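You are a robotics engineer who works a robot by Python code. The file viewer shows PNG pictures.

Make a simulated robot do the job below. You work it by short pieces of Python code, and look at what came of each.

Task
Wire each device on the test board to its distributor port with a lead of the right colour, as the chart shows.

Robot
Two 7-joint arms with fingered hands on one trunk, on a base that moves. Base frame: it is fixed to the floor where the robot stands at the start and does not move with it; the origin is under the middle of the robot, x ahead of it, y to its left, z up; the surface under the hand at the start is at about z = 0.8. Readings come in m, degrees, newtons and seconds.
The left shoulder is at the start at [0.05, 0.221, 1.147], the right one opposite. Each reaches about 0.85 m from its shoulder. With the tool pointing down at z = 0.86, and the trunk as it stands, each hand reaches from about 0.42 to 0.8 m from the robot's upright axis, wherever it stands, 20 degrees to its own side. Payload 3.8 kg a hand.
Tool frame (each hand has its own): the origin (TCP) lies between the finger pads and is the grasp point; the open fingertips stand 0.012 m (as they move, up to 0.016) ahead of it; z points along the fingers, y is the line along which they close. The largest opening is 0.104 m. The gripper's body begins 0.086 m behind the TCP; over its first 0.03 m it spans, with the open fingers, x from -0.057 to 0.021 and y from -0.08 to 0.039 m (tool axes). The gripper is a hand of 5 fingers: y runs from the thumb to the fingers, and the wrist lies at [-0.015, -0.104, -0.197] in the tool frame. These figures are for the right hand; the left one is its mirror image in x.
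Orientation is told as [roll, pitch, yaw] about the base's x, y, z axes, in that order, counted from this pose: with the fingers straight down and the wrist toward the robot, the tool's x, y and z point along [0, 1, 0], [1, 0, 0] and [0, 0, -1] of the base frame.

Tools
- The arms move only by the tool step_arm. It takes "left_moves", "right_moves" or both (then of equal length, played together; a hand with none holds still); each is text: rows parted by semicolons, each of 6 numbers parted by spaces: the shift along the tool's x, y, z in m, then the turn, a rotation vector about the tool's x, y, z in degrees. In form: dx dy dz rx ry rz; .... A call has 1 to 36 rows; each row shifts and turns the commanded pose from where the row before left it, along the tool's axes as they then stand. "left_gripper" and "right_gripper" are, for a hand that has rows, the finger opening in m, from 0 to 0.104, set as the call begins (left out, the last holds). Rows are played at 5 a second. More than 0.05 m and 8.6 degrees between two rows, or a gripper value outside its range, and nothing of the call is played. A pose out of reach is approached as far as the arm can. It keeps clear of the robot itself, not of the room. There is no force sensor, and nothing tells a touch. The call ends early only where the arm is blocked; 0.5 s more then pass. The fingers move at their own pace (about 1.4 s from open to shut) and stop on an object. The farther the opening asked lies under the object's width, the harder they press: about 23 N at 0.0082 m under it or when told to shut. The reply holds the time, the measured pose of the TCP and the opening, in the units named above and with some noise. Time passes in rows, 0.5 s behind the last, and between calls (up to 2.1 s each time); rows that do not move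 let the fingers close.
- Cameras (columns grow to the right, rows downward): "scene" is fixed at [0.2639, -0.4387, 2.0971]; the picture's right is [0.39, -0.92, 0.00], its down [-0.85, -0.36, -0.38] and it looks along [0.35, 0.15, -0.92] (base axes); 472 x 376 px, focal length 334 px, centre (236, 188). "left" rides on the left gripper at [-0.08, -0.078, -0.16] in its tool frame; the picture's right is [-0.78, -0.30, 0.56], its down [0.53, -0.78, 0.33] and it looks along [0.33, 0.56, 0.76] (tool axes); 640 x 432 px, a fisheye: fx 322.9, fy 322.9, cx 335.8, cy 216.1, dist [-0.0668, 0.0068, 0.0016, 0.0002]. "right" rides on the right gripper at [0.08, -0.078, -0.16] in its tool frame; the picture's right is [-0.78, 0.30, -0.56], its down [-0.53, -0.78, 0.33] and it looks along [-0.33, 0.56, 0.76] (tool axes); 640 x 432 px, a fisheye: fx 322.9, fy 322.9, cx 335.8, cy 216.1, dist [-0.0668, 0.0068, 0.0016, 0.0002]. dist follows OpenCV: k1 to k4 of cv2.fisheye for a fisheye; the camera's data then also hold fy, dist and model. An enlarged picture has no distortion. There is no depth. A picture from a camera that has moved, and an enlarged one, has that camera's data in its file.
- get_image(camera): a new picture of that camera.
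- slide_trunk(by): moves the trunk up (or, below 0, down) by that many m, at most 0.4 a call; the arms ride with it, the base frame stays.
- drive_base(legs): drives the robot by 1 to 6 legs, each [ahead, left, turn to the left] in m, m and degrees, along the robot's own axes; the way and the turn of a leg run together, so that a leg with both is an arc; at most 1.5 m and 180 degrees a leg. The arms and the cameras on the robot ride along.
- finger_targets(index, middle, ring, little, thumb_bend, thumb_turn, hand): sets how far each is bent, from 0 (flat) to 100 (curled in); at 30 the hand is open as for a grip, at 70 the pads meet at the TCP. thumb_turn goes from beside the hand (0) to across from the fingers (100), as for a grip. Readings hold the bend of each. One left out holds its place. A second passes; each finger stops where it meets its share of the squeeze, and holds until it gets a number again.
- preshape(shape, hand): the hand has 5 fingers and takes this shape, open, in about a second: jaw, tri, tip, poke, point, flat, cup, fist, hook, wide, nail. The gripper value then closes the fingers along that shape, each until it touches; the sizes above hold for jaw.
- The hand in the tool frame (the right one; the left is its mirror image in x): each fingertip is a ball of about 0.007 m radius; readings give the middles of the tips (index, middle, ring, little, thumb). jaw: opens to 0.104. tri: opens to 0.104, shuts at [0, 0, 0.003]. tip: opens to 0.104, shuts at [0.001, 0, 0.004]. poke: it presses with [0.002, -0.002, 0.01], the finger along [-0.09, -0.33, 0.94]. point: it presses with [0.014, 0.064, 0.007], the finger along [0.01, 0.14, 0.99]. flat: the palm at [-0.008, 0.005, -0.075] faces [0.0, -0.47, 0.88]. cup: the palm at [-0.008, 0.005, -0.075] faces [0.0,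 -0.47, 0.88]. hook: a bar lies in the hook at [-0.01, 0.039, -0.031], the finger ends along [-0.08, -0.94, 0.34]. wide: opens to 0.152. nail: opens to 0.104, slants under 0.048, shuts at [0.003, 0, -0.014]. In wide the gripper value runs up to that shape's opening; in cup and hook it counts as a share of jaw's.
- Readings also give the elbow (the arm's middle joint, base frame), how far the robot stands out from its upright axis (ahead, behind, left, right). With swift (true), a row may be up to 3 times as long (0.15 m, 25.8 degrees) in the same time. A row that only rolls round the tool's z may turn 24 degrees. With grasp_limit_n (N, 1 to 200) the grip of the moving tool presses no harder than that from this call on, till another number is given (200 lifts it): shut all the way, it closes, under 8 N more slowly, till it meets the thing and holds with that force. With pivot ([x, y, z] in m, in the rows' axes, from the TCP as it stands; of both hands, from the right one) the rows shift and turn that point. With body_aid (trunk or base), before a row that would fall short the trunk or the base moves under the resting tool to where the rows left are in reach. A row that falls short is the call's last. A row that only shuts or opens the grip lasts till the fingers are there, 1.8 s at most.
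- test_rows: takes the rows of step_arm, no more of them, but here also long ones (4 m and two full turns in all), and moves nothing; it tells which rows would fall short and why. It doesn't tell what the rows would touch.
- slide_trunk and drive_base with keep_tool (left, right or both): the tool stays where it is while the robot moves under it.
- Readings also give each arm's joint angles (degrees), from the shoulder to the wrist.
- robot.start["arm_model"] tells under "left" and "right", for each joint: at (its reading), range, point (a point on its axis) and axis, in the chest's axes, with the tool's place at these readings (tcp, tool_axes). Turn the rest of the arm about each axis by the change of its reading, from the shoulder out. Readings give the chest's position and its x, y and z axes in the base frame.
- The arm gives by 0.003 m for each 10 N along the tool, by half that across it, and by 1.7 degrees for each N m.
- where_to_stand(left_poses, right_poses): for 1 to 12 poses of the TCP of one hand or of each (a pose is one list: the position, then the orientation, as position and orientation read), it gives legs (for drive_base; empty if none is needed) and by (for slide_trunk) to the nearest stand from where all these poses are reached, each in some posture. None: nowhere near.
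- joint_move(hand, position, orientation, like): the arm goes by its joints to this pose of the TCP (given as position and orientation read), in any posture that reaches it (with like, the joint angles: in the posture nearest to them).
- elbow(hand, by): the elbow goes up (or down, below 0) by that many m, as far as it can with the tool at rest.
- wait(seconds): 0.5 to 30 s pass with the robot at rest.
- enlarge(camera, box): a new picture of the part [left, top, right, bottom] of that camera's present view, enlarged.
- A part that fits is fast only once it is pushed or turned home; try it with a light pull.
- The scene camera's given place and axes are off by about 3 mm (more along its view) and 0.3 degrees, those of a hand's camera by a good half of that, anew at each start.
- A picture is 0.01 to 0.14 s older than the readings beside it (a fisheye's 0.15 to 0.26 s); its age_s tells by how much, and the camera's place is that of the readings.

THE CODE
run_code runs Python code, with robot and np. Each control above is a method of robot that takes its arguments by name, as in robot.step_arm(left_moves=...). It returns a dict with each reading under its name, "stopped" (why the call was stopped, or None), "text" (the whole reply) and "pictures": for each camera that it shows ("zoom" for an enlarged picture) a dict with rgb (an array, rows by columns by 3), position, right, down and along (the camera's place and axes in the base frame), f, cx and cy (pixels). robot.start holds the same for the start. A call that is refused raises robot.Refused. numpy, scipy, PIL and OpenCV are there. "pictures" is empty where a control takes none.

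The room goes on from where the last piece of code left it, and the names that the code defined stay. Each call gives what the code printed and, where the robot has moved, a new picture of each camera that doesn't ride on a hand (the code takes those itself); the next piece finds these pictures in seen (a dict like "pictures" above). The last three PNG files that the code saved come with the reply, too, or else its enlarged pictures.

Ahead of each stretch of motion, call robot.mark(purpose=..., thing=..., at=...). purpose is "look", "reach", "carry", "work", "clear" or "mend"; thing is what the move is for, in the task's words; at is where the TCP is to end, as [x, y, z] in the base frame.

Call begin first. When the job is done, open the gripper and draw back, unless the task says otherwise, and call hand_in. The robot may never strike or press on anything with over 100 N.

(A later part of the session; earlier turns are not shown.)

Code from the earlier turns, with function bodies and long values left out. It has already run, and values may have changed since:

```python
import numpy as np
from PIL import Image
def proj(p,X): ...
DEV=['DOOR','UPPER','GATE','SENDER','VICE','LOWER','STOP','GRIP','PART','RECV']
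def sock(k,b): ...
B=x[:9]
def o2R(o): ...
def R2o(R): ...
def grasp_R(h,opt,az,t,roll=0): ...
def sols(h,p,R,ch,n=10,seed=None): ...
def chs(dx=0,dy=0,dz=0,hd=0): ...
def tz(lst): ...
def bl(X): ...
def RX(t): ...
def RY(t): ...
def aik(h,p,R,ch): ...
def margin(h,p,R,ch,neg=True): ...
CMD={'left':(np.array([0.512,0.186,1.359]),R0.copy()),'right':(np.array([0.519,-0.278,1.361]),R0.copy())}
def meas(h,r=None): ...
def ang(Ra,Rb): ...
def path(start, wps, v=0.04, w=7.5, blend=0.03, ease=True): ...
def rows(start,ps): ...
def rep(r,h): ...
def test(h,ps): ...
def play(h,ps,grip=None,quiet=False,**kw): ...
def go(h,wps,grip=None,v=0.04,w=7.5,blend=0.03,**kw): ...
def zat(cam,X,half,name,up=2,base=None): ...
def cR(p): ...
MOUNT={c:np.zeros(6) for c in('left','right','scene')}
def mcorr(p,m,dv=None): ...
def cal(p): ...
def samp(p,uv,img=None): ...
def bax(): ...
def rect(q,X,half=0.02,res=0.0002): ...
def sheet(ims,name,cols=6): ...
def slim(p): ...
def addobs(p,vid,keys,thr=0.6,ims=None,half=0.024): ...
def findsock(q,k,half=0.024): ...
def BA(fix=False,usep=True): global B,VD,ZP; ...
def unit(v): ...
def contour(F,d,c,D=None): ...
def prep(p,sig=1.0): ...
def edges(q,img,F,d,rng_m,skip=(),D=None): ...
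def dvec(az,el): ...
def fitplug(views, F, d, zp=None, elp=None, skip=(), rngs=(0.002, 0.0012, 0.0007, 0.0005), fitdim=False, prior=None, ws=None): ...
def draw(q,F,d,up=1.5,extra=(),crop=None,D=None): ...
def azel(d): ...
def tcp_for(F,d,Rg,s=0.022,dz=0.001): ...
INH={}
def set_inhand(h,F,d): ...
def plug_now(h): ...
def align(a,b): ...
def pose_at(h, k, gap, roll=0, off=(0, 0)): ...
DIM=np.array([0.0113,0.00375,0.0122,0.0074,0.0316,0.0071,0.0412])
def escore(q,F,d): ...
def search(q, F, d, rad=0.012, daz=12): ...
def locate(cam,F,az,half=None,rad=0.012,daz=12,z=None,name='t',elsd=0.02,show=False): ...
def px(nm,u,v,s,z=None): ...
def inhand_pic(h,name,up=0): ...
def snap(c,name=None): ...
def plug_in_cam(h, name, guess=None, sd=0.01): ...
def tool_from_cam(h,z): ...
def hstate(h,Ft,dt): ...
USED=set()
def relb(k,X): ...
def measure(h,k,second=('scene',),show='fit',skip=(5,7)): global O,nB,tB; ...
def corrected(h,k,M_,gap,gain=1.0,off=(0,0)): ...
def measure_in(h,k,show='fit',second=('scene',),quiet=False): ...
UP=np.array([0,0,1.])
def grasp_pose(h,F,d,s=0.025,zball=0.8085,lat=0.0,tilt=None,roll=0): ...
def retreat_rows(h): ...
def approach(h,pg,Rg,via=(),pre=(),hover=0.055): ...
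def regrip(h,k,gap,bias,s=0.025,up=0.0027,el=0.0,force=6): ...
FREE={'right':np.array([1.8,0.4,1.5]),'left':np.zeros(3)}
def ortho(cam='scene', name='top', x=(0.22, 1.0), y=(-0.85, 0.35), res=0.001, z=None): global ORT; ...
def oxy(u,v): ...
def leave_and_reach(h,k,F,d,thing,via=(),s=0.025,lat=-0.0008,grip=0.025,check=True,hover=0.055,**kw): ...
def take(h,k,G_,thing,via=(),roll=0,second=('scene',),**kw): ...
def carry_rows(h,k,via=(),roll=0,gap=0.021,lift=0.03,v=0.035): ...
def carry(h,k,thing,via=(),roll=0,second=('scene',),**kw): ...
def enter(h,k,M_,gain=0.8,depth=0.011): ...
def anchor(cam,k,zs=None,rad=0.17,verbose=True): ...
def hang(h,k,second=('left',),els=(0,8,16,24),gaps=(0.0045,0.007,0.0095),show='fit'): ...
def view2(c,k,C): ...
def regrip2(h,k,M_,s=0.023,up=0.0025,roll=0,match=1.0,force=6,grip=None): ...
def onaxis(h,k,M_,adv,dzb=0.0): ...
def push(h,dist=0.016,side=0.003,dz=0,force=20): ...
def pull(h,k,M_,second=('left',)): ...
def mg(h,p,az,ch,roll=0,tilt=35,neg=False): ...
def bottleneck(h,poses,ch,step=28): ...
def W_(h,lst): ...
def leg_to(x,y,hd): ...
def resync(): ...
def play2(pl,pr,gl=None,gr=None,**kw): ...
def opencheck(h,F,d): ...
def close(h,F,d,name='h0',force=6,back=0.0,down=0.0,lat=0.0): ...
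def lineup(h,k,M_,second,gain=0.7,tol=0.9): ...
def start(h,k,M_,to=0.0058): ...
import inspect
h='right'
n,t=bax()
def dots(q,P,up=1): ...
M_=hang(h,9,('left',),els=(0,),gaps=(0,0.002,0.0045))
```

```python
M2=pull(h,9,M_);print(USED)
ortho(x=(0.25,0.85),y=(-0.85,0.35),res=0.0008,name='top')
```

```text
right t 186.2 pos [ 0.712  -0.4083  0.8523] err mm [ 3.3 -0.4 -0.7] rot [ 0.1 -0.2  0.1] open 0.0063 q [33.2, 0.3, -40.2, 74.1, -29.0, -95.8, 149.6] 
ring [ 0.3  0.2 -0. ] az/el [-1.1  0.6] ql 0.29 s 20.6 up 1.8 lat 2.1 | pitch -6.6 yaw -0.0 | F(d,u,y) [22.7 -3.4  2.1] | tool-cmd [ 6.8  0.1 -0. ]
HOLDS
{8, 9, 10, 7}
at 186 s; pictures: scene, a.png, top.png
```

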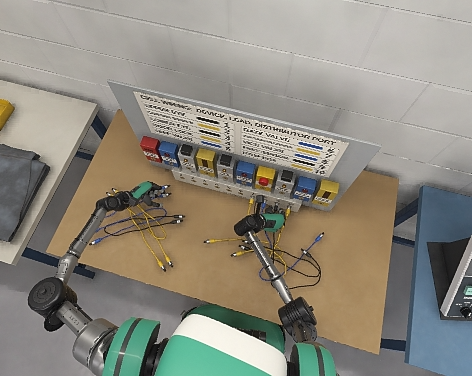

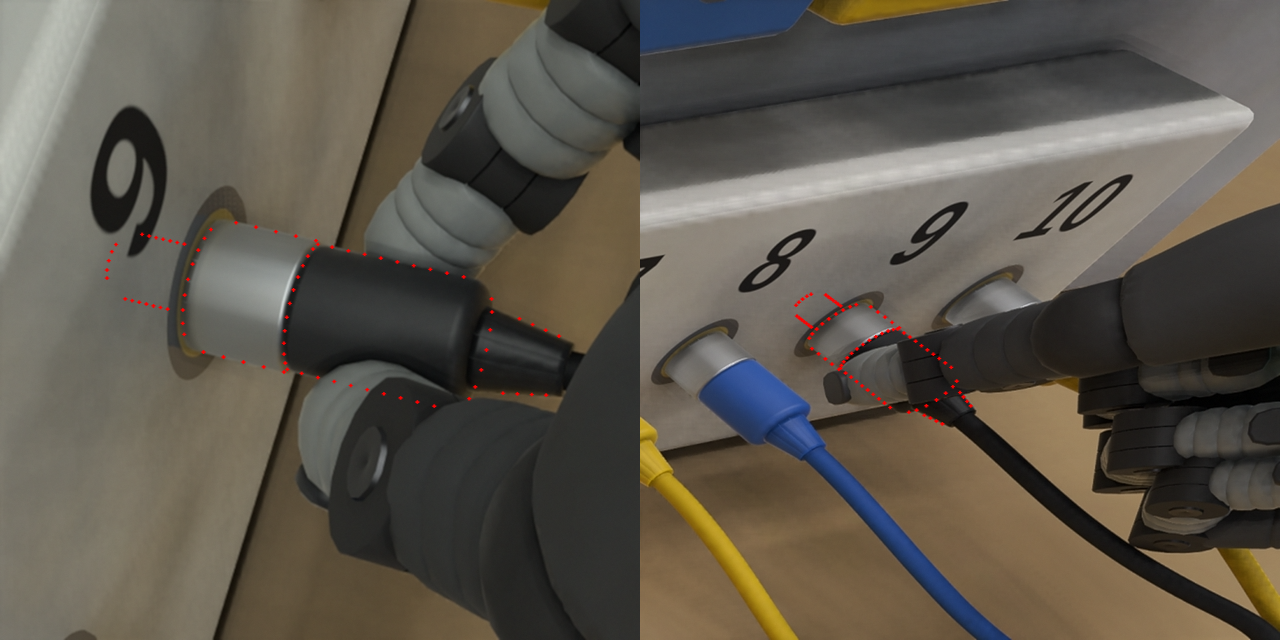

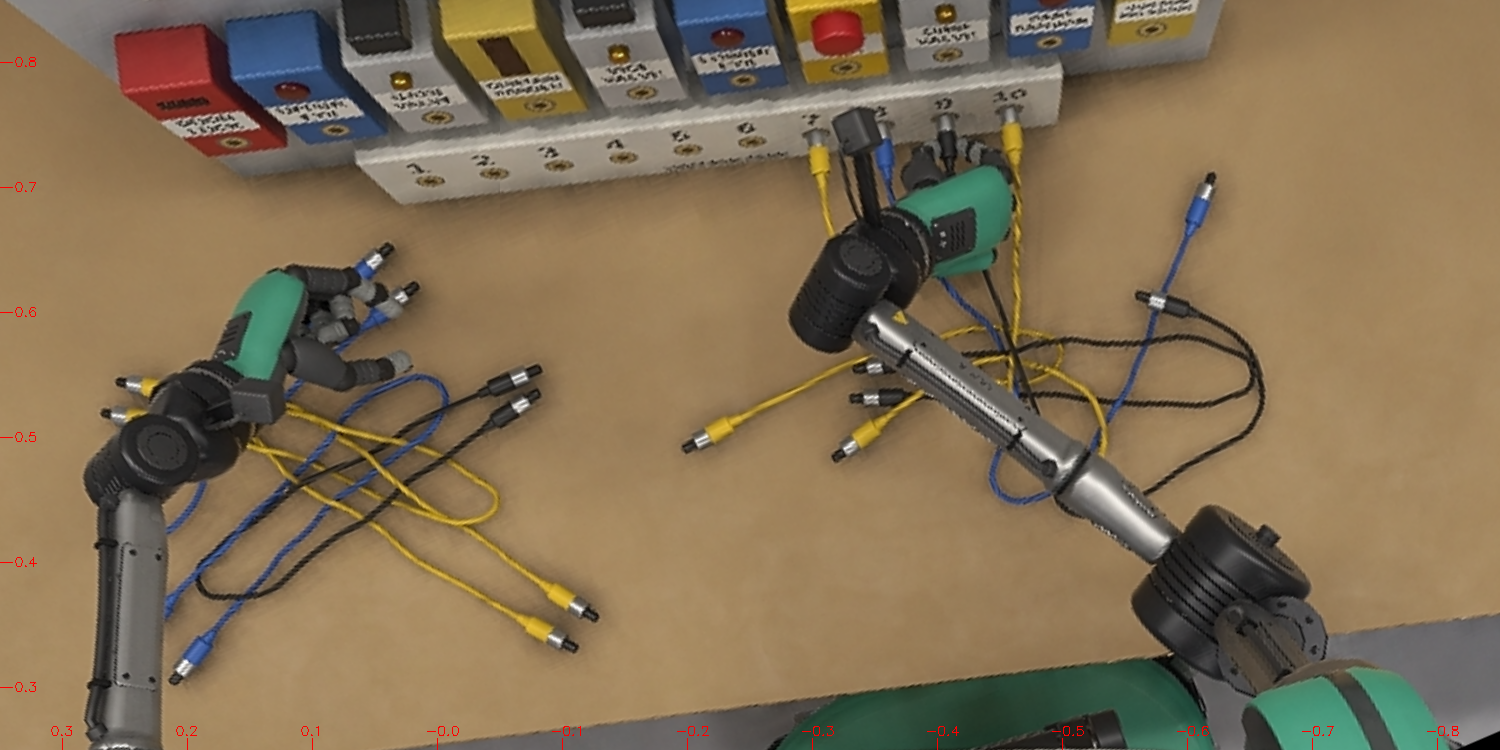

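```python
def locate2(F,az,cams=('scene','right'),z=0.812,rad=0.012,daz=15,show='a',k=9):
    F,d,ql,im,q=locate(cams[0],F,az,z=z,rad=rad,daz=daz,elsd=0.1);V=[q]
    for c in cams[1:]:
        try:
            base=snap(c)[0];C=F-0.015*d;hf=max(12,np.max([np.abs(proj(base,C+0.05*v)-proj(base,C)).max() for v in np.eye(3)[:2]]))
            V.append(cal(zat(c,C,hf,'t',0,base)))
        except Exception as e:print(c,e)
    F,d,ql=fitplug(V,F,d,rngs=(0.003,0.002,0.001,0.0006),elp=(0,0.2),zp=(z,0.004));print('F',F,azel(d),'ql %.2f'%ql)
    sheet([draw(v,F,d,640/v['rgb'].shape[0]) for v in V],show,3);return F,d
F,d=locate2(np.array([0.609,-0.567]),75,('scene','right','left'))
chA=chs(0.121,-0.45,0,15)
for k in DEV:print(k,np.round(sock(k,B),3),[round(mg(hh,sock(k,B)-0.03*n,7,chA)) for hh in('left','right')])
```

```text
scene F [ 0.6099 -0.5682  0.8119] [73.7  6.1] ql 0.82
F [ 0.6094 -0.568   0.8138] [73.2  4.7] ql 0.37
DOOR [0.677 0.088 0.967] [39, -1]
UPPER [0.686 0.017 0.967] [31, -1]
GATE [ 0.695 -0.054  0.967] [28, -1]
SENDER [ 0.704 -0.126  0.967] [30, -1]
VICE [ 0.712 -0.197  0.967] [28, -1]
LOWER [ 0.721 -0.269  0.967] [25, 8]
STOP [ 0.73  -0.34   0.967] [16, 19]
GRIP [ 0.739 -0.412  0.967] [-1, 21]
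PART [ 0.748 -0.483  0.967] [-1, 22]
RECV [ 0.756 -0.555  0.967] [-1, 22]
at 186 s; pictures: none, as the robot has not moved
```

```python
_sheet=sheet
def sheet(ims,name,cols=6):
    _sheet(ims,name,cols);im=Image.open(name+'.png')
    if im.width>1800:im.resize((1800,int(im.height*1800/im.width)),Image.LANCZOS).save(name+'.png')
F,d=locate2(np.array([0.609,-0.567]),75,('scene','right','left'))
pg,Rg=grasp_pose(h,F,dvec(np.radians(73.4),0),s=0.025,zball=0.8062)
print(pg,F-0.023*d)
```

```text
scene F [ 0.6099 -0.5682  0.8119] [73.6  5.9] ql 0.85
F [ 0.6094 -0.568   0.8137] [73.2  4.6] ql 0.37
[ 0.6017 -0.5939  0.8121] [ 0.6028 -0.59    0.8119]
at 186 s; pictures: a.png
```

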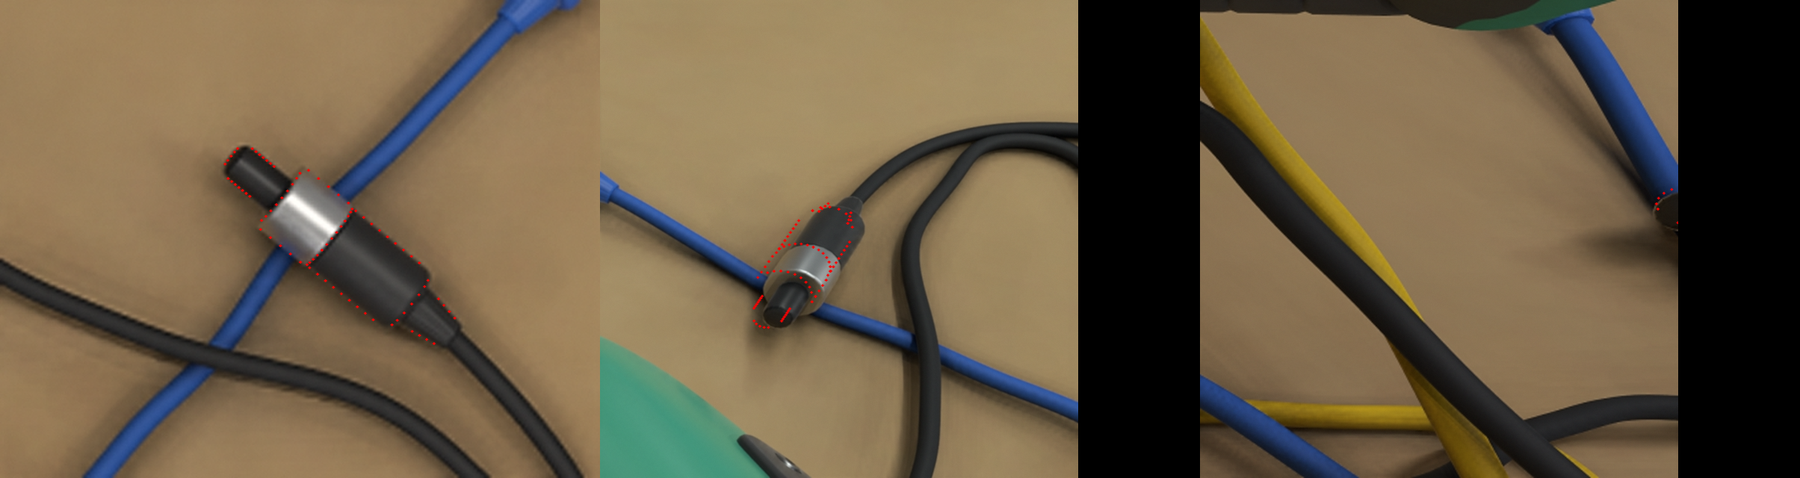

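```python
Fc=F-np.array([0.003,0.001,0]);dc=dvec(np.radians(73.5),np.radians(3))
G_=leave_and_reach(h,9,Fc,dc,'other plug of the black lead in port 9',s=0.023,lat=-0.0005,grip=0.023,zball=0.8062,hover=0.05)
```

```text
18 every row is in reach
right t 191.0 pos [ 0.6    -0.5938  0.8134] err mm [ 1.2 -0.8  2.6] rot [ 0.2  0.2 -0.1] open 0.0243 q [-7.1, 68.7, -31.4, 116.0, -4.8, -30.3, 123.4] 
open: s 20.8 up 4.1 lat 0.8 | pitch 0.3 yaw 0.8 | F(d,u,y) [22.7  1.3  1.1] ql 0.80
at 191 s; pictures: scene, g.png
```

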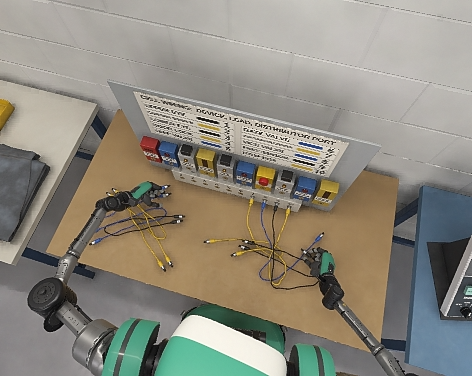

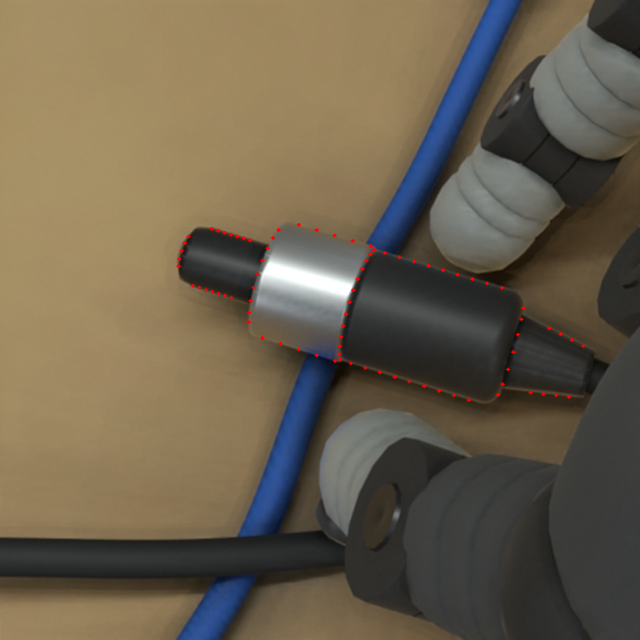

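```python
def close(h,F,d,name='h0',force=6,back=0.0,down=0.0,lat=0.0,aft=0.0):
    p0,Ra=CMD[h];p0=p0-down*UP+lat*Ra[:,1]-aft*d
    r=play(h,[(p0,Ra)]*5,grip=0.0,grasp_limit_n=force,quiet=True);p,R=meas(h);INH[h]=(R.T@(F-p),R.T@d);print(r[h+'_opening'],r[h+'_fingertips'][0],r[h+'_fingertips'][4])
    r=play(h,[(p0+a*(UP-back*d),Ra) for a in(0.002,0.005,0.011,0.019)])
    o=plug_in_cam(h,name);INH[h]=o[:2];print(hstate(h,*o[:2]),'ql %.2f'%o[2],r[h+'_fingertips'][0],r[h+'_fingertips'][4]);sheet([o[3]],'g');return o
o=close(h,*G_,down=-0.0018,aft=0.0015,lat=0.0003)
```

```text
0.0056 [0.0009, 0.011, 0.0047] [0.0009, -0.0143, 0.003]
right t 194.2 pos [ 0.5984 -0.5945  0.8289] err mm [-0.2  0.  -2.6] rot [ 0.1  0.1 -0. ] open 0.0051 q [-8.1, 72.0, -29.7, 119.3, -2.9, -31.9, 124.3] 
s 21.2 up 2.8 lat -1.1 | pitch 0.4 yaw -1.4 | F(d,u,y) [23.2  0.1 -1.6] ql 0.58 [0.0009, 0.011, 0.0047] [-0.0006, -0.0131, 0.0028]
at 194 s; pictures: scene, g.png
```

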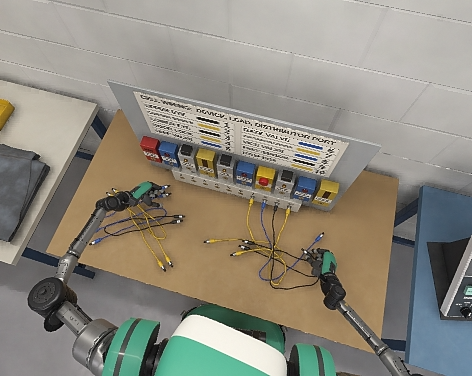

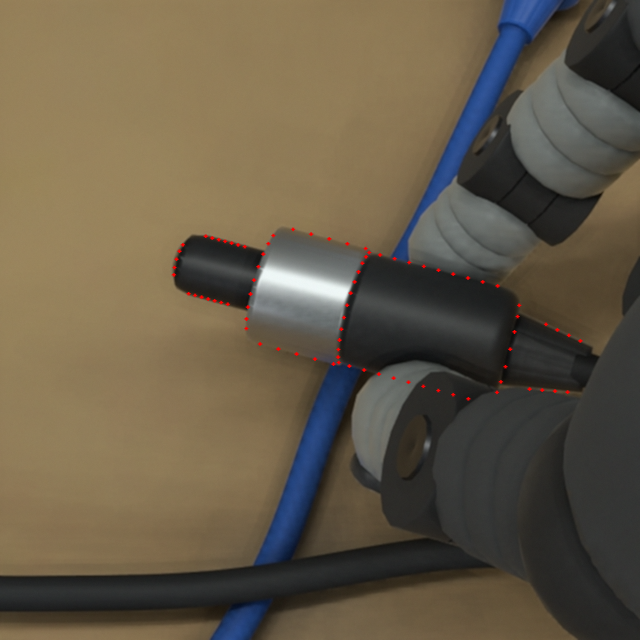

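```python
M_=carry(h,'PART','black plug',via=[(np.array([0.615,-0.56,0.915]),grasp_R(h,'B',45,35,0))],roll=0,second=('left',),lift=0.025,v=0.03)
```

```text
15 every row is in reach
right t 197.4 pos [ 0.7005 -0.4904  0.9665] err mm [-0.3  1.2  0.2] rot [ 0.  -0.1 -0. ] open 0.006 q [32.6, 4.6, -30.0, 95.7, -34.3, -113.1, 121.1] 
right anchor ['PART', 'RECV', 'GRIP'] [2.3 1.8 1.1] [-0.06 -0.15 -0.05] cost 1.4
mono ring [-21.1   0.2   1. ] tip [-9.8  0.4  1.8] az/el [0.8 4. ] ql 0.58
left anchor ['PART', 'RECV', 'GRIP', 'STOP'] [-0.7 -3.1  0.4] [-0.11 -0.    0.13] cost 1.5
both ring [-20.9  -0.1   0.4] tip [-9.6  0.2  1.5] az/el [1.5 5.6] ql 0.52
s 21.0 up 2.6 lat -1.1 | pitch 5.8 yaw -2.8 | F(d,u,y) [22.6  1.8 -2.1]
at 197 s; pictures: scene, fit.png
```

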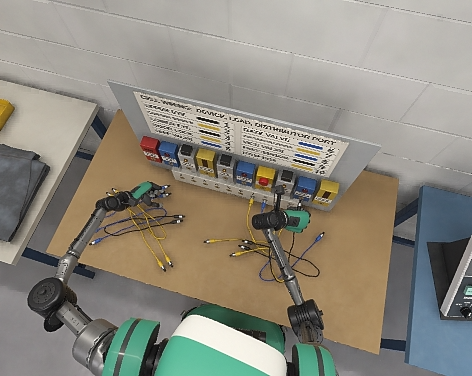

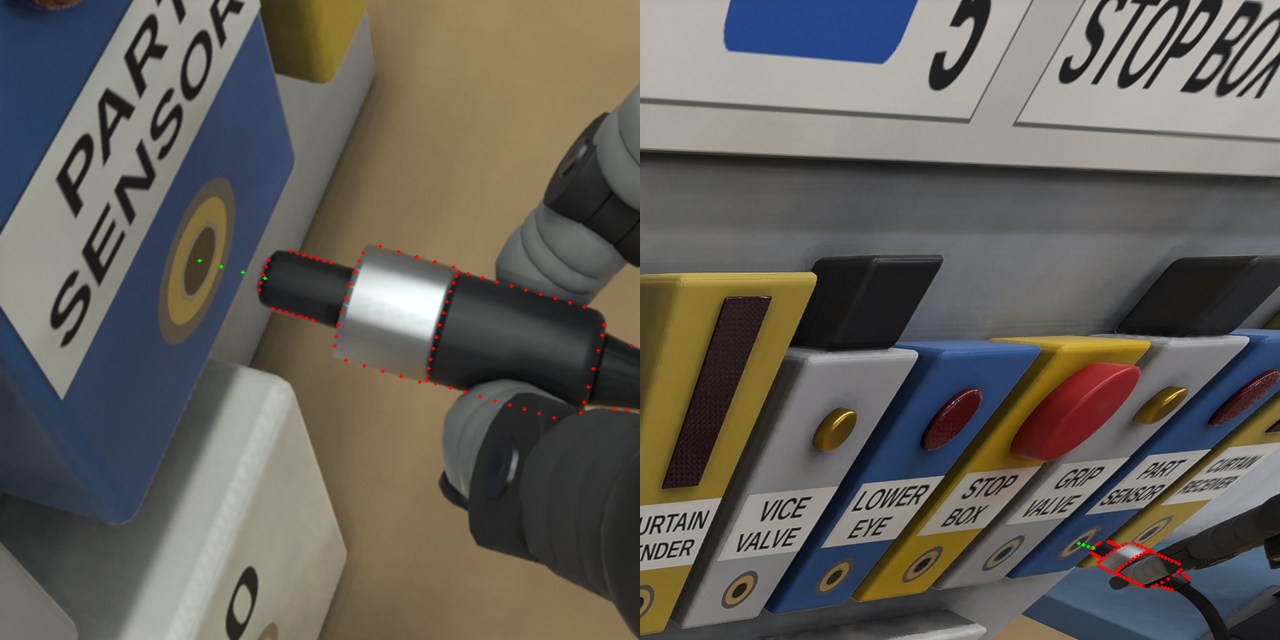

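```python
M_=lineup(h,'PART',M_,('left',),gain=0.85);fr=relb('PART',M_[2][0])-relb('PART',CMD[h][0]);print('tool-cmd',fr);FREE[h]=fr
e=relb('PART',M_[0]+DIM[0]*M_[1])
if np.hypot(e[1],e[2])<1.6:
    start(h,'PART',M_);M_=hang(h,'PART',('left',),els=(0,),gaps=(0.0045,0.007,0.0095))
```

```text
right anchor ['RECV'] [ 2.5  0.9 -0.1] [ 0.06 -0.1   0.1 ] cost 0.8
mono ring [-12.5  -0.3  -0.8] tip [-1.2 -0.4 -0.7] az/el [-0.2  0.5] ql 0.62
left anchor ['RECV', 'GRIP', 'STOP'] [-0.9 -1.8  0.1] [-0.14  0.02  0.14] cost 1.1
both ring [-12.2  -0.3  -0.8] tip [-1.  -0.2 -0.2] az/el [0.9 2.9] ql 0.55
s 21.3 up 2.4 lat -0.9 | pitch 8.1 yaw -3.4 | F(d,u,y) [22.6  2.5 -2.2]
tool-cmd [ 5.2337  0.6008 -1.6663]
right anchor ['RECV'] [ 2.1  0.8 -0.1] [ 0.05 -0.09  0.09] cost 0.6
ring [-8.6 -0.7 -0.5] az/el [2.2 3.7] ql 0.58 s 20.6 up 2.5 lat -0.9 | pitch 8.9 yaw -4.8 | F(d,u,y) [21.8  2.8 -2.6] | tool-cmd [ 3.2 -0.4 -1.9]
at 200 s; pictures: scene, fit.png
```

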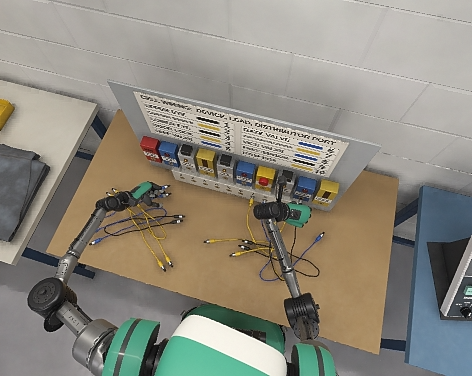

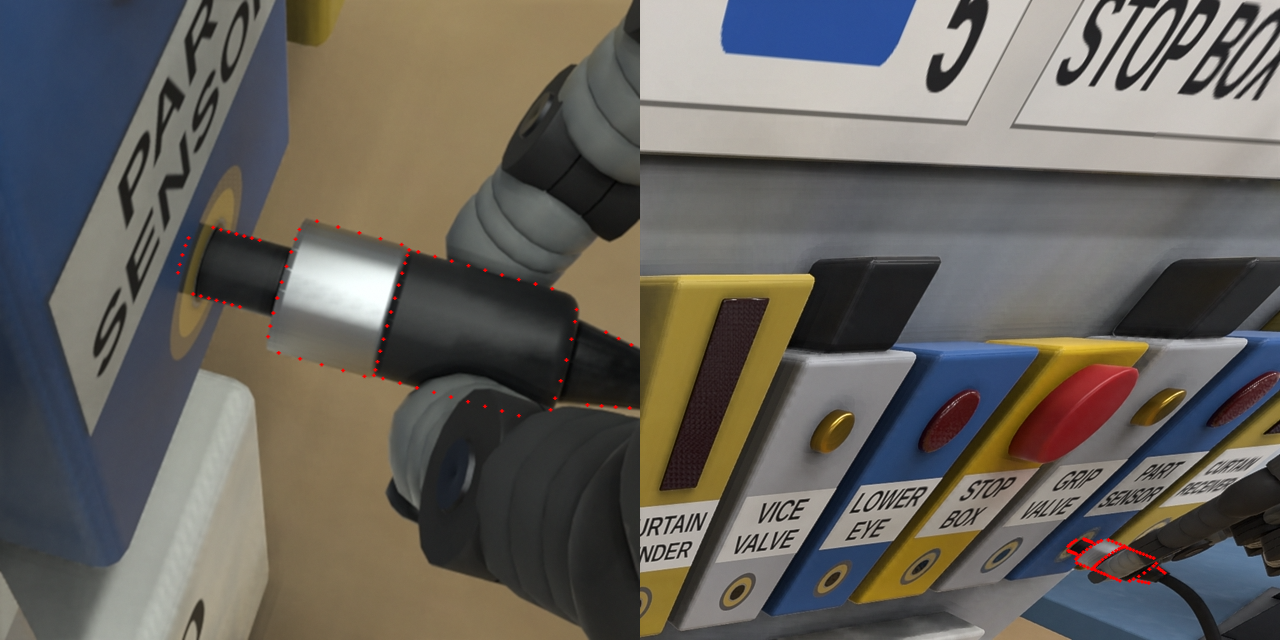

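```python
r=push(h,0.0165,0.0058,0.002,20)
M_=hang(h,'PART',('left',),els=(0,),gaps=(0,0.002,0.0045))
```

```text
right t 201.1 pos [ 0.7238 -0.4854  0.9675] err mm [-6.  -3.9 -2.3] rot [-0.3  0.5 -0.5] open 0.0041 q [39.4, -0.2, -26.4, 84.2, -34.3, -113.4, 118.0] 
right anchor [] [0. 0. 0.] [0. 0. 0.] cost 0.0
ring [-1.3 -1.8 -0.2] az/el [-0.9 -0.5] ql 0.38 s 18.8 up 1.1 lat 1.7 | pitch 5.1 yaw -2.2 | F(d,u,y) [20.7 -0.1  1. ] | tool-cmd [-4.4 -3.5 -0.8]
at 201 s; pictures: scene, fit.png
```

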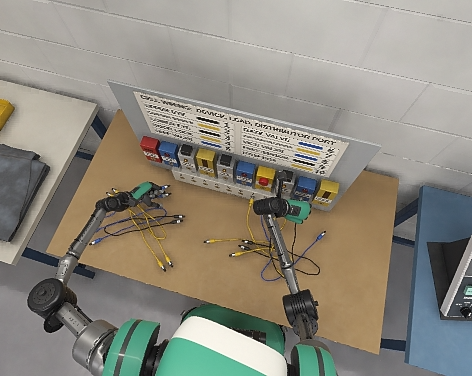

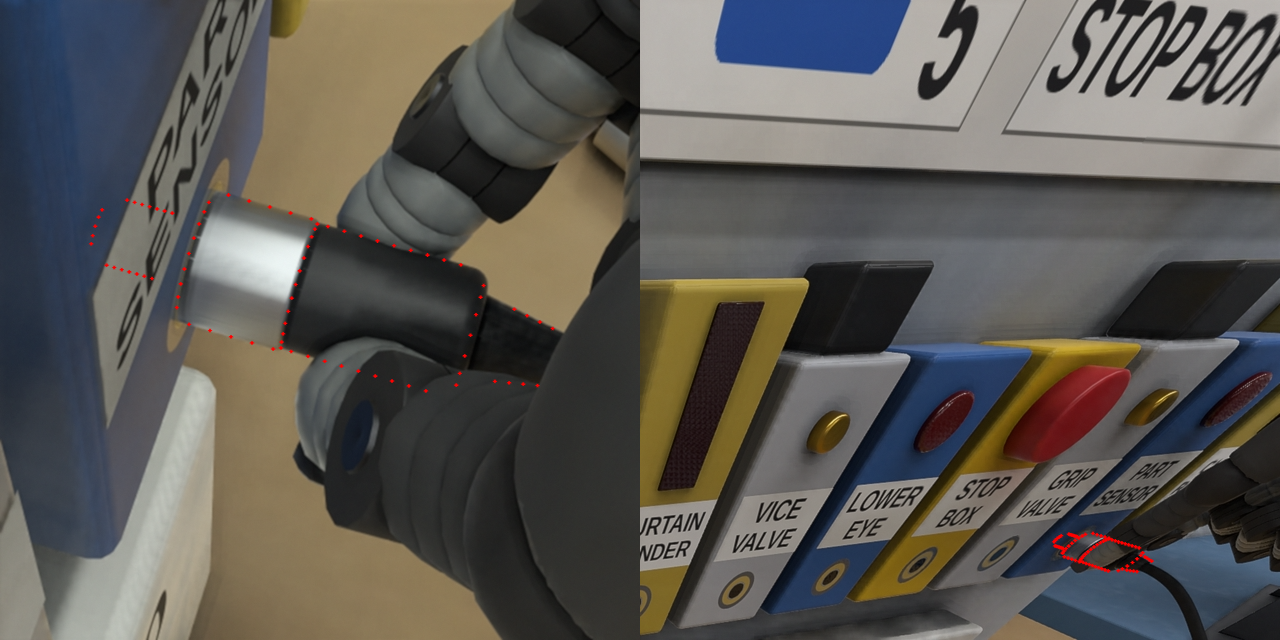

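```python
src=inspect.getsource(anchor)
src=src.replace("x=np.zeros(6)\n","x=LDV.get(cam,np.zeros(6)).copy();xp=x.copy()\n").replace("[x[:3]/sp,x[3:]/sr]","[(x-xp)[:3]/sp,(x-xp)[3:]/sr]").replace("    return x\n","    if len(ob)>=2:LDV[cam]=x*np.r_[1,1,1,.5,.5,.5]\n    return x\n")
LDV={'right':np.r_[0.0022,0.001,0.0002,0,0,0]}
print(src[-900:]);exec(src)
print(proj(cal(snap('left')[0]),sock('PART',B)))
M_=hang(h,'PART',('scene',),els=(0,),gaps=(0,0.002))
M2=pull(h,'PART',M_,('scene',));print(USED)
```

```text
,thr in([(0.03,0.83),(0.013,0.93)] if near else [(0.015,0.9)]):
        ob=[]
        for kk in ks:
            qs=[mcorr(z,MOUNT[cam],x) for z in zs];m=[inside(q,sock(kk,B)) for q in qs]
            if not m or max(m)<20:continue
            q=qs[int(np.argmax(m))];Y,sc,_=findsock(q,kk,half)
            if Y is not None and sc>thr:ob.append((kk,Rot.from_rotvec(-x[3:]).apply(unit(Y-q['position'])),sc))
        def f(x):
            R=Rot.from_rotvec(x[3:]).as_matrix();r=[np.cross(sock(kk,B)-o-x[:3],R@dd)/(0.00008 if kk==k else 0.00015) for kk,dd,sc in ob]
            return np.concatenate(r+[(x-xp)[:3]/sp,(x-xp)[3:]/sr])
        s=least_squares(f,x,x_scale=1e-3,loss='soft_l1');x=s.x
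    if verbose or len(ob)<2:print(cam,'anchor',[o_[0] for o_ in ob],np.round(s.x[:3]*1e3,1),np.round(np.degrees(s.x[3:]),2),'cost %.1f'%s.cost)
    if len(ob)>=2:LDV[cam]=x*np.r_[1,1,1,.5,.5,.5]
    return x

[627.172   84.9832]
right anchor [] [2.2 1.  0.2] [-0.  0.  0.] cost 0.0
scene anchor ['RECV'] [-0.  0. -0.] [0.01 0.   0.  ] cost 0.0
ring [ 0.2 -0.8  0.4] az/el [-1.1 -0.8] ql 0.31 s 18.0 up 1.6 lat 1.4 | pitch 4.9 yaw -2.1 | F(d,u,y) [19.9  0.3  0.8] | tool-cmd [-2.1 -2.8 -0.6]
right t 202.2 pos [ 0.7202 -0.4859  0.9688] err mm [ 1.7  0.5 -1.8] rot [-0.1  0.   0. ] open 0.0052 q [37.9, 0.5, -26.6, 87.0, -34.6, -113.7, 117.5] 
right anchor ['RECV'] [2.3 0.6 0.5] [-0.04 -0.01 -0.  ] cost 0.0
scene anchor ['RECV'] [-0.  0. -0.] [0.01 0.   0.  ] cost 0.0
ring [-0.3 -0.   0.2] az/el [-2.4 -2.4] ql 0.38 s 21.2 up 2.5 lat -0.4 | pitch 2.9 yaw -0.3 | F(d,u,y) [23.   0.7 -0.6] | tool-cmd [ 5.9  0.1 -1.8]
HOLDS
{7, 8, 9, 10, 'PART'}
at 203 s; pictures: scene, fit.png, a.png
```

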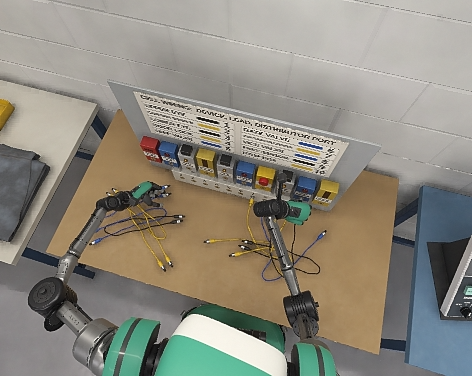

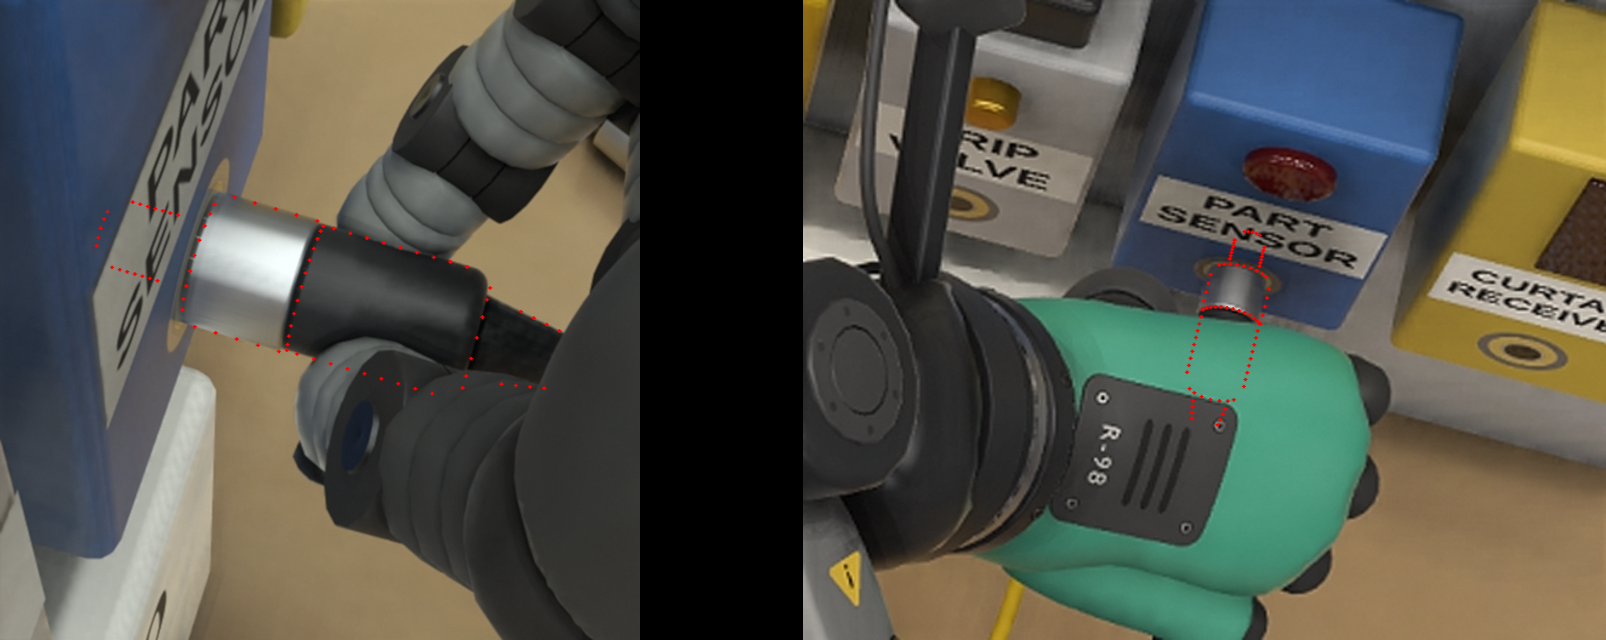

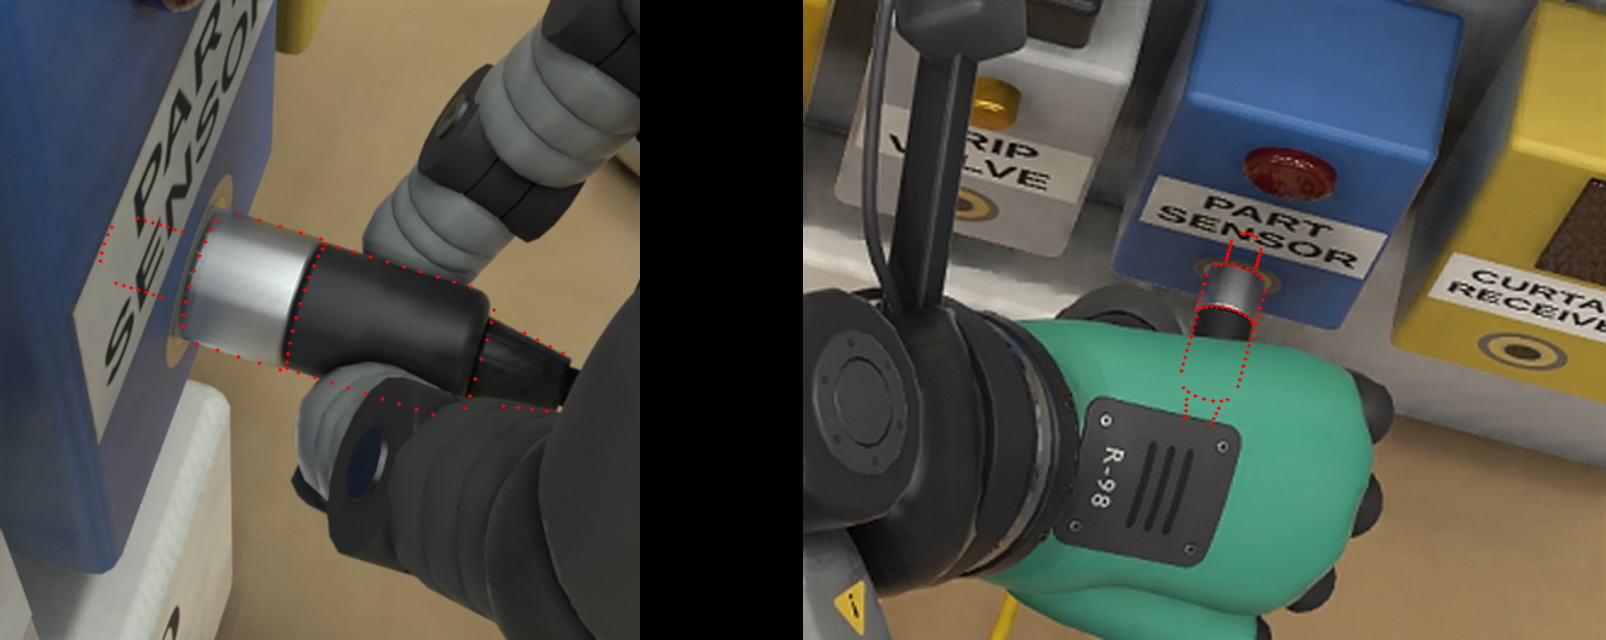

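```python
ortho(x=(0.35,0.8),y=(-0.75,-0.1),res=0.0005,name='top')
F,d=locate2(np.array([0.494,-0.207]),115,('scene','left'),z=0.8095)
```

```text
scene F [ 0.4954 -0.2065  0.8095] [119.6   2. ] ql 0.92
F [ 0.4958 -0.2063  0.8072] [119.1  -0.4] ql 0.74
at 203 s; pictures: top.png, a.png
```

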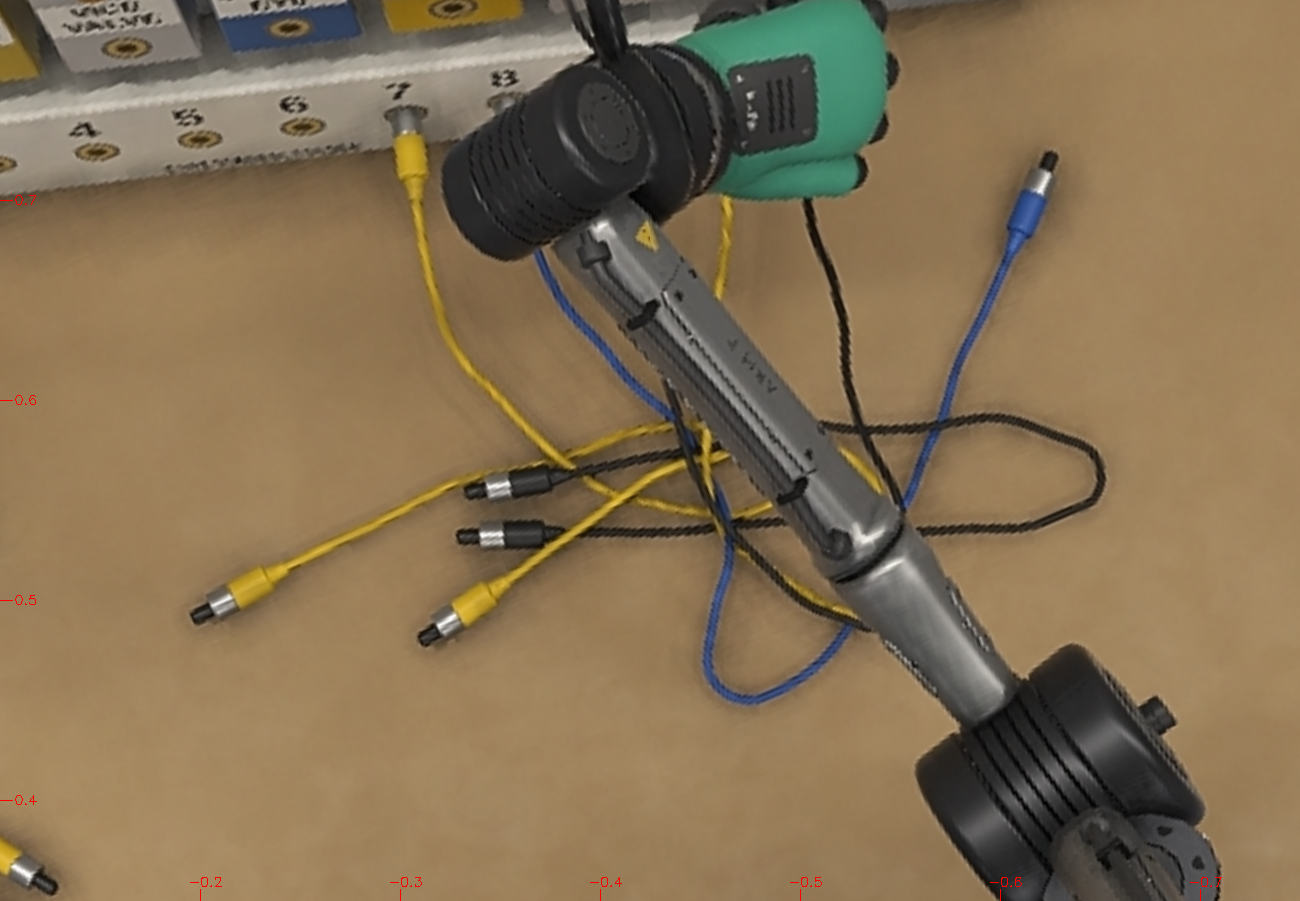

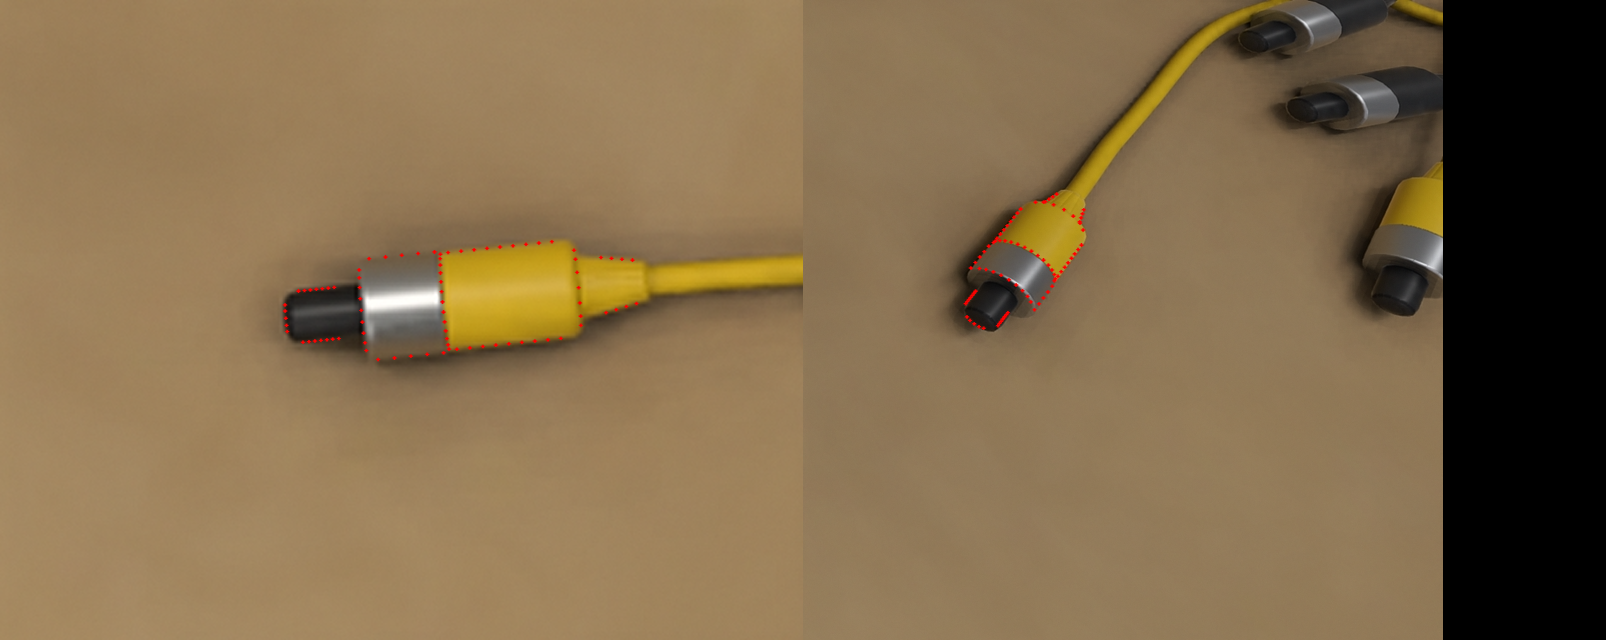

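```python
import time;t0=time.time()
PK={'y1a':(0.507,-0.226,119),'y4a':(0.496,-0.340,125),'k2a':(0.558,-0.368,92),'k2b':(0.533,-0.363,90),'b3b':(0.690,-0.612,-17),'b1a':(0.622,0.061,-47),'b1b':(0.594,0.042,-52),'k1a':(0.537,-0.048,-66),'k1b':(0.512,-0.051,-57),'y2a':(0.379,-0.094,-123),'y2b':(0.352,-0.077,-119),'y3a':(0.536,0.207,80),'y3b':(0.511,0.219,80),'b2a':(0.365,0.21,137),'b2b':(0.337,0.178,140)}
ST=[(0.121,-0.45,15),(0.09,-0.33,7),(0.07,-0.25,7),(0.05,-0.15,7),(0.03,-0.05,7),(0,0,0),(0.0,0.1,7)]
for st in ST:
    ch=chs(st[0],st[1],0,st[2]);print(st)
    for hh in('left','right'):
        a=' '.join('%s:%d'%(k,m) for k,(x,y,az) in PK.items() for m in[mg(hh,[x,y,0.812],az,ch)] if m>3)
        b=' '.join('%s:%d'%(k,m) for k in [1,2,3,4,5,6]+DEV for m in[mg(hh,sock(k,B)-0.025*n,7,ch)] if m>3 and k not in USED)
        print('  ',hh,a,'|',b)
print(time.time()-t0)
```

```text
(0.121, -0.45, 15)
   left b1a:51 b1b:59 k1a:52 k1b:42 y2a:50 y2b:51 | 1:39 2:35 3:31 4:28 5:28 6:24 DOOR:39 UPPER:31 GATE:28 SENDER:30 VICE:27 LOWER:24 STOP:15
   right y1a:49 y4a:36 k2a:33 k2b:29 b3b:22 | LOWER:7 STOP:19 GRIP:21 RECV:22
(0.09, -0.33, 7)
   left b1a:57 b1b:51 k1a:38 k1b:30 y2a:37 y2b:33 y3a:14 y3b:22 b2a:20 b2b:21 | 1:30 2:27 3:29 4:28 5:20 6:9 DOOR:28 UPPER:29 GATE:26 SENDER:24 VICE:23 LOWER:14
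   right y1a:46 y4a:41 k2a:36 k2b:31 b3b:30 | 6:12 VICE:4 LOWER:19 STOP:24 GRIP:25 RECV:27
(0.07, -0.25, 7)
   left b1a:55 b1b:49 k1a:37 k1b:30 y2a:34 y2b:28 y3a:13 y3b:19 b2a:17 b2b:19 | 1:28 2:30 3:22 4:11 DOOR:29 UPPER:26 GATE:25 SENDER:22 VICE:10
   right y1a:45 y4a:45 k2a:39 k2b:34 b3b:34 | 5:17 6:26 SENDER:4 VICE:20 LOWER:25 STOP:27 GRIP:29 RECV:31
(0.05, -0.15, 7)
   left b1a:56 b1b:50 k1a:41 k1b:36 y2a:35 y2b:28 y3b:16 b2a:19 b2b:22 | 1:21 2:9 DOOR:27 UPPER:25 GATE:18
   right y1a:47 y4a:54 k2a:48 k2b:42 b3b:42 y2a:18 y2b:16 b2a:12 b2b:20 | 3:16 4:26 5:30 6:27 GATE:11 SENDER:23 VICE:26 LOWER:28 STOP:31 GRIP:28 RECV:41
(0.03, -0.05, 7)
   left b1a:48 b1b:50 k1a:48 k1b:46 y2a:42 y2b:34 b2a:20 b2b:24 | DOOR:24 UPPER:11
   right y1a:56 y4a:51 k2a:64 k2b:56 b3b:10 y2a:25 y2b:26 y3a:20 y3b:19 b2a:33 b2b:40 | 1:15 2:25 3:30 4:28 5:31 6:35 UPPER:17 GATE:26 SENDER:27 VICE:29 LOWER:29 STOP:31 GRIP:37 RECV:48
(0, 0, 0)
   left b1a:46 b1b:48 k1a:45 k1b:42 y2a:46 y2b:37 b2a:22 b2b:27 | DOOR:22
   right y1a:53 y4a:29 k2a:41 k2b:52 y2a:17 y2b:20 y3a:19 y3b:19 b2a:32 b2b:40 | 2:18 3:26 4:31 5:36 6:39 UPPER:11 GATE:25 SENDER:33 VICE:32 LOWER:33 STOP:41 GRIP:44
(0.0, 0.1, 7)
   left b1a:19 b1b:23 k1a:18 k1b:16 y2a:30 y2b:35 b2a:19 b2b:24 | 
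   right y1a:45 k2a:13 k2b:33 k1b:15 y2a:22 y2b:23 y3a:48 y3b:47 b2a:47 b2b:40 | 1:29 2:32 3:35 4:39 5:43 6:48 DOOR:27 UPPER:29 GATE:31 SENDER:29 VICE:32 LOWER:40 STOP:48 GRIP:42
0.568303108215332
at 203 s; pictures: none, as the robot has not moved
```

```python
LDV['left']=np.r_[-0.0007,-0.0018,-0.0003,np.radians([-0.1,0,0])]
def locate2(F,az,cams=('scene','right'),z=0.8095,rad=0.012,daz=15,show='a',k=5):
    F,d,ql,im,q=locate(cams[0],F,az,z=z,rad=rad,daz=daz,elsd=0.1);V=[q]
    for c in cams[1:]:
        try:
            base=snap(c)[0];C=F-0.015*d;hf=max(12,np.max([np.abs(proj(base,C+0.05*v)-proj(base,C)).max() for v in np.eye(3)[:2]]))
            z2=zat(c,C,hf,'t',0,base);V.append(mcorr(z2,MOUNT[c],anchor(c,k,[z2],rad=0.3)))
        except Exception as e:print(c,e)
    F,d,ql=fitplug(V,F,d,rngs=(0.003,0.002,0.001,0.0006),elp=(0,0.2),zp=(z,0.004));print('F',F,azel(d),'ql %.2f'%ql)
    sheet([draw(v,F,d,640/v['rgb'].shape[0]) for v in V],show,3);return F,d
F,d=locate2(np.array([0.484,-0.322]),125,('scene','left'))
```

```text
scene F [ 0.4852 -0.3193  0.8095] [124.4  -3.4] ql 0.88
left anchor [5, 4, 6, 3, 'VICE', 'LOWER', 'SENDER', 2, 'STOP', 'GATE', 1, 'UPPER'] [-0.  -1.9  0.2] [-0.05  0.01  0.03] cost 0.9
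F [ 0.4853 -0.3194  0.8094] [124.1  -4.5] ql 0.73
at 203 s; pictures: a.png
```

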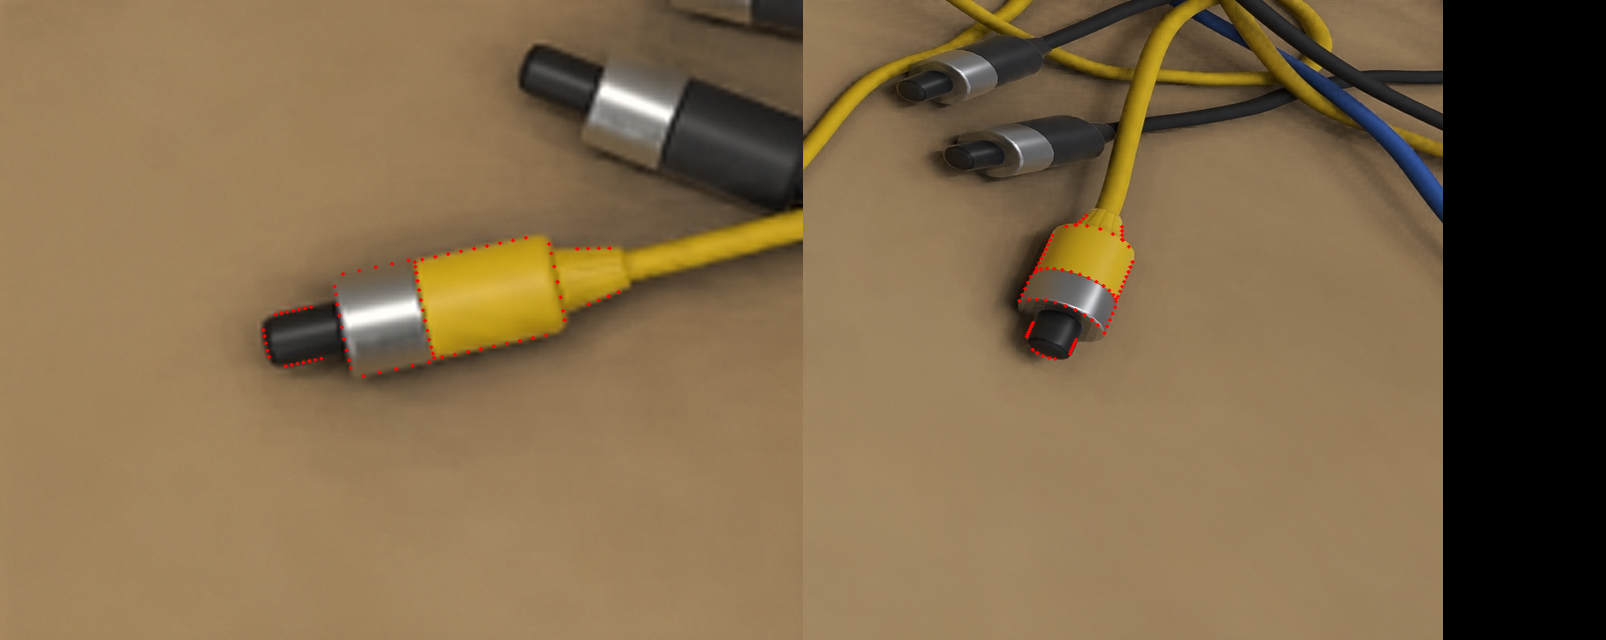

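```python
Fc=F-np.array([0.002,0.0015,0]);dc=dvec(np.radians(124.2),0)
G_=leave_and_reach(h,'PART',Fc,dc,'free plug of the yellow lead in port 10',via=[(np.array([0.58,-0.42,0.98]),grasp_R(h,'B',60,33,0))],s=0.023,lat=-0.0005,grip=0.023,zball=0.8062,hover=0.05,tilt=30)
if G_ is not None:G_=opencheck(h,G_[0],d)
```

```text
24 every row is in reach
right t 209.0 pos [ 0.4994 -0.3417  0.8122] err mm [ 2.6 -0.1  3. ] rot [ 0.2  0.  -0.2] open 0.0215 q [13.2, 31.4, -42.4, 108.8, 36.7, -47.4, 34.3] 
open: s 20.7 up 3.9 lat -0.8 | pitch -0.3 yaw 0.3 | F(d,u,y) [22.7  0.9 -0.7] ql 0.83
open: s 20.5 up 4.4 lat -1.1 | pitch -0.8 yaw 0.5 | F(d,u,y) [22.6  1.3 -0.9] ql 0.81
at 209 s; pictures: scene, g.png
```

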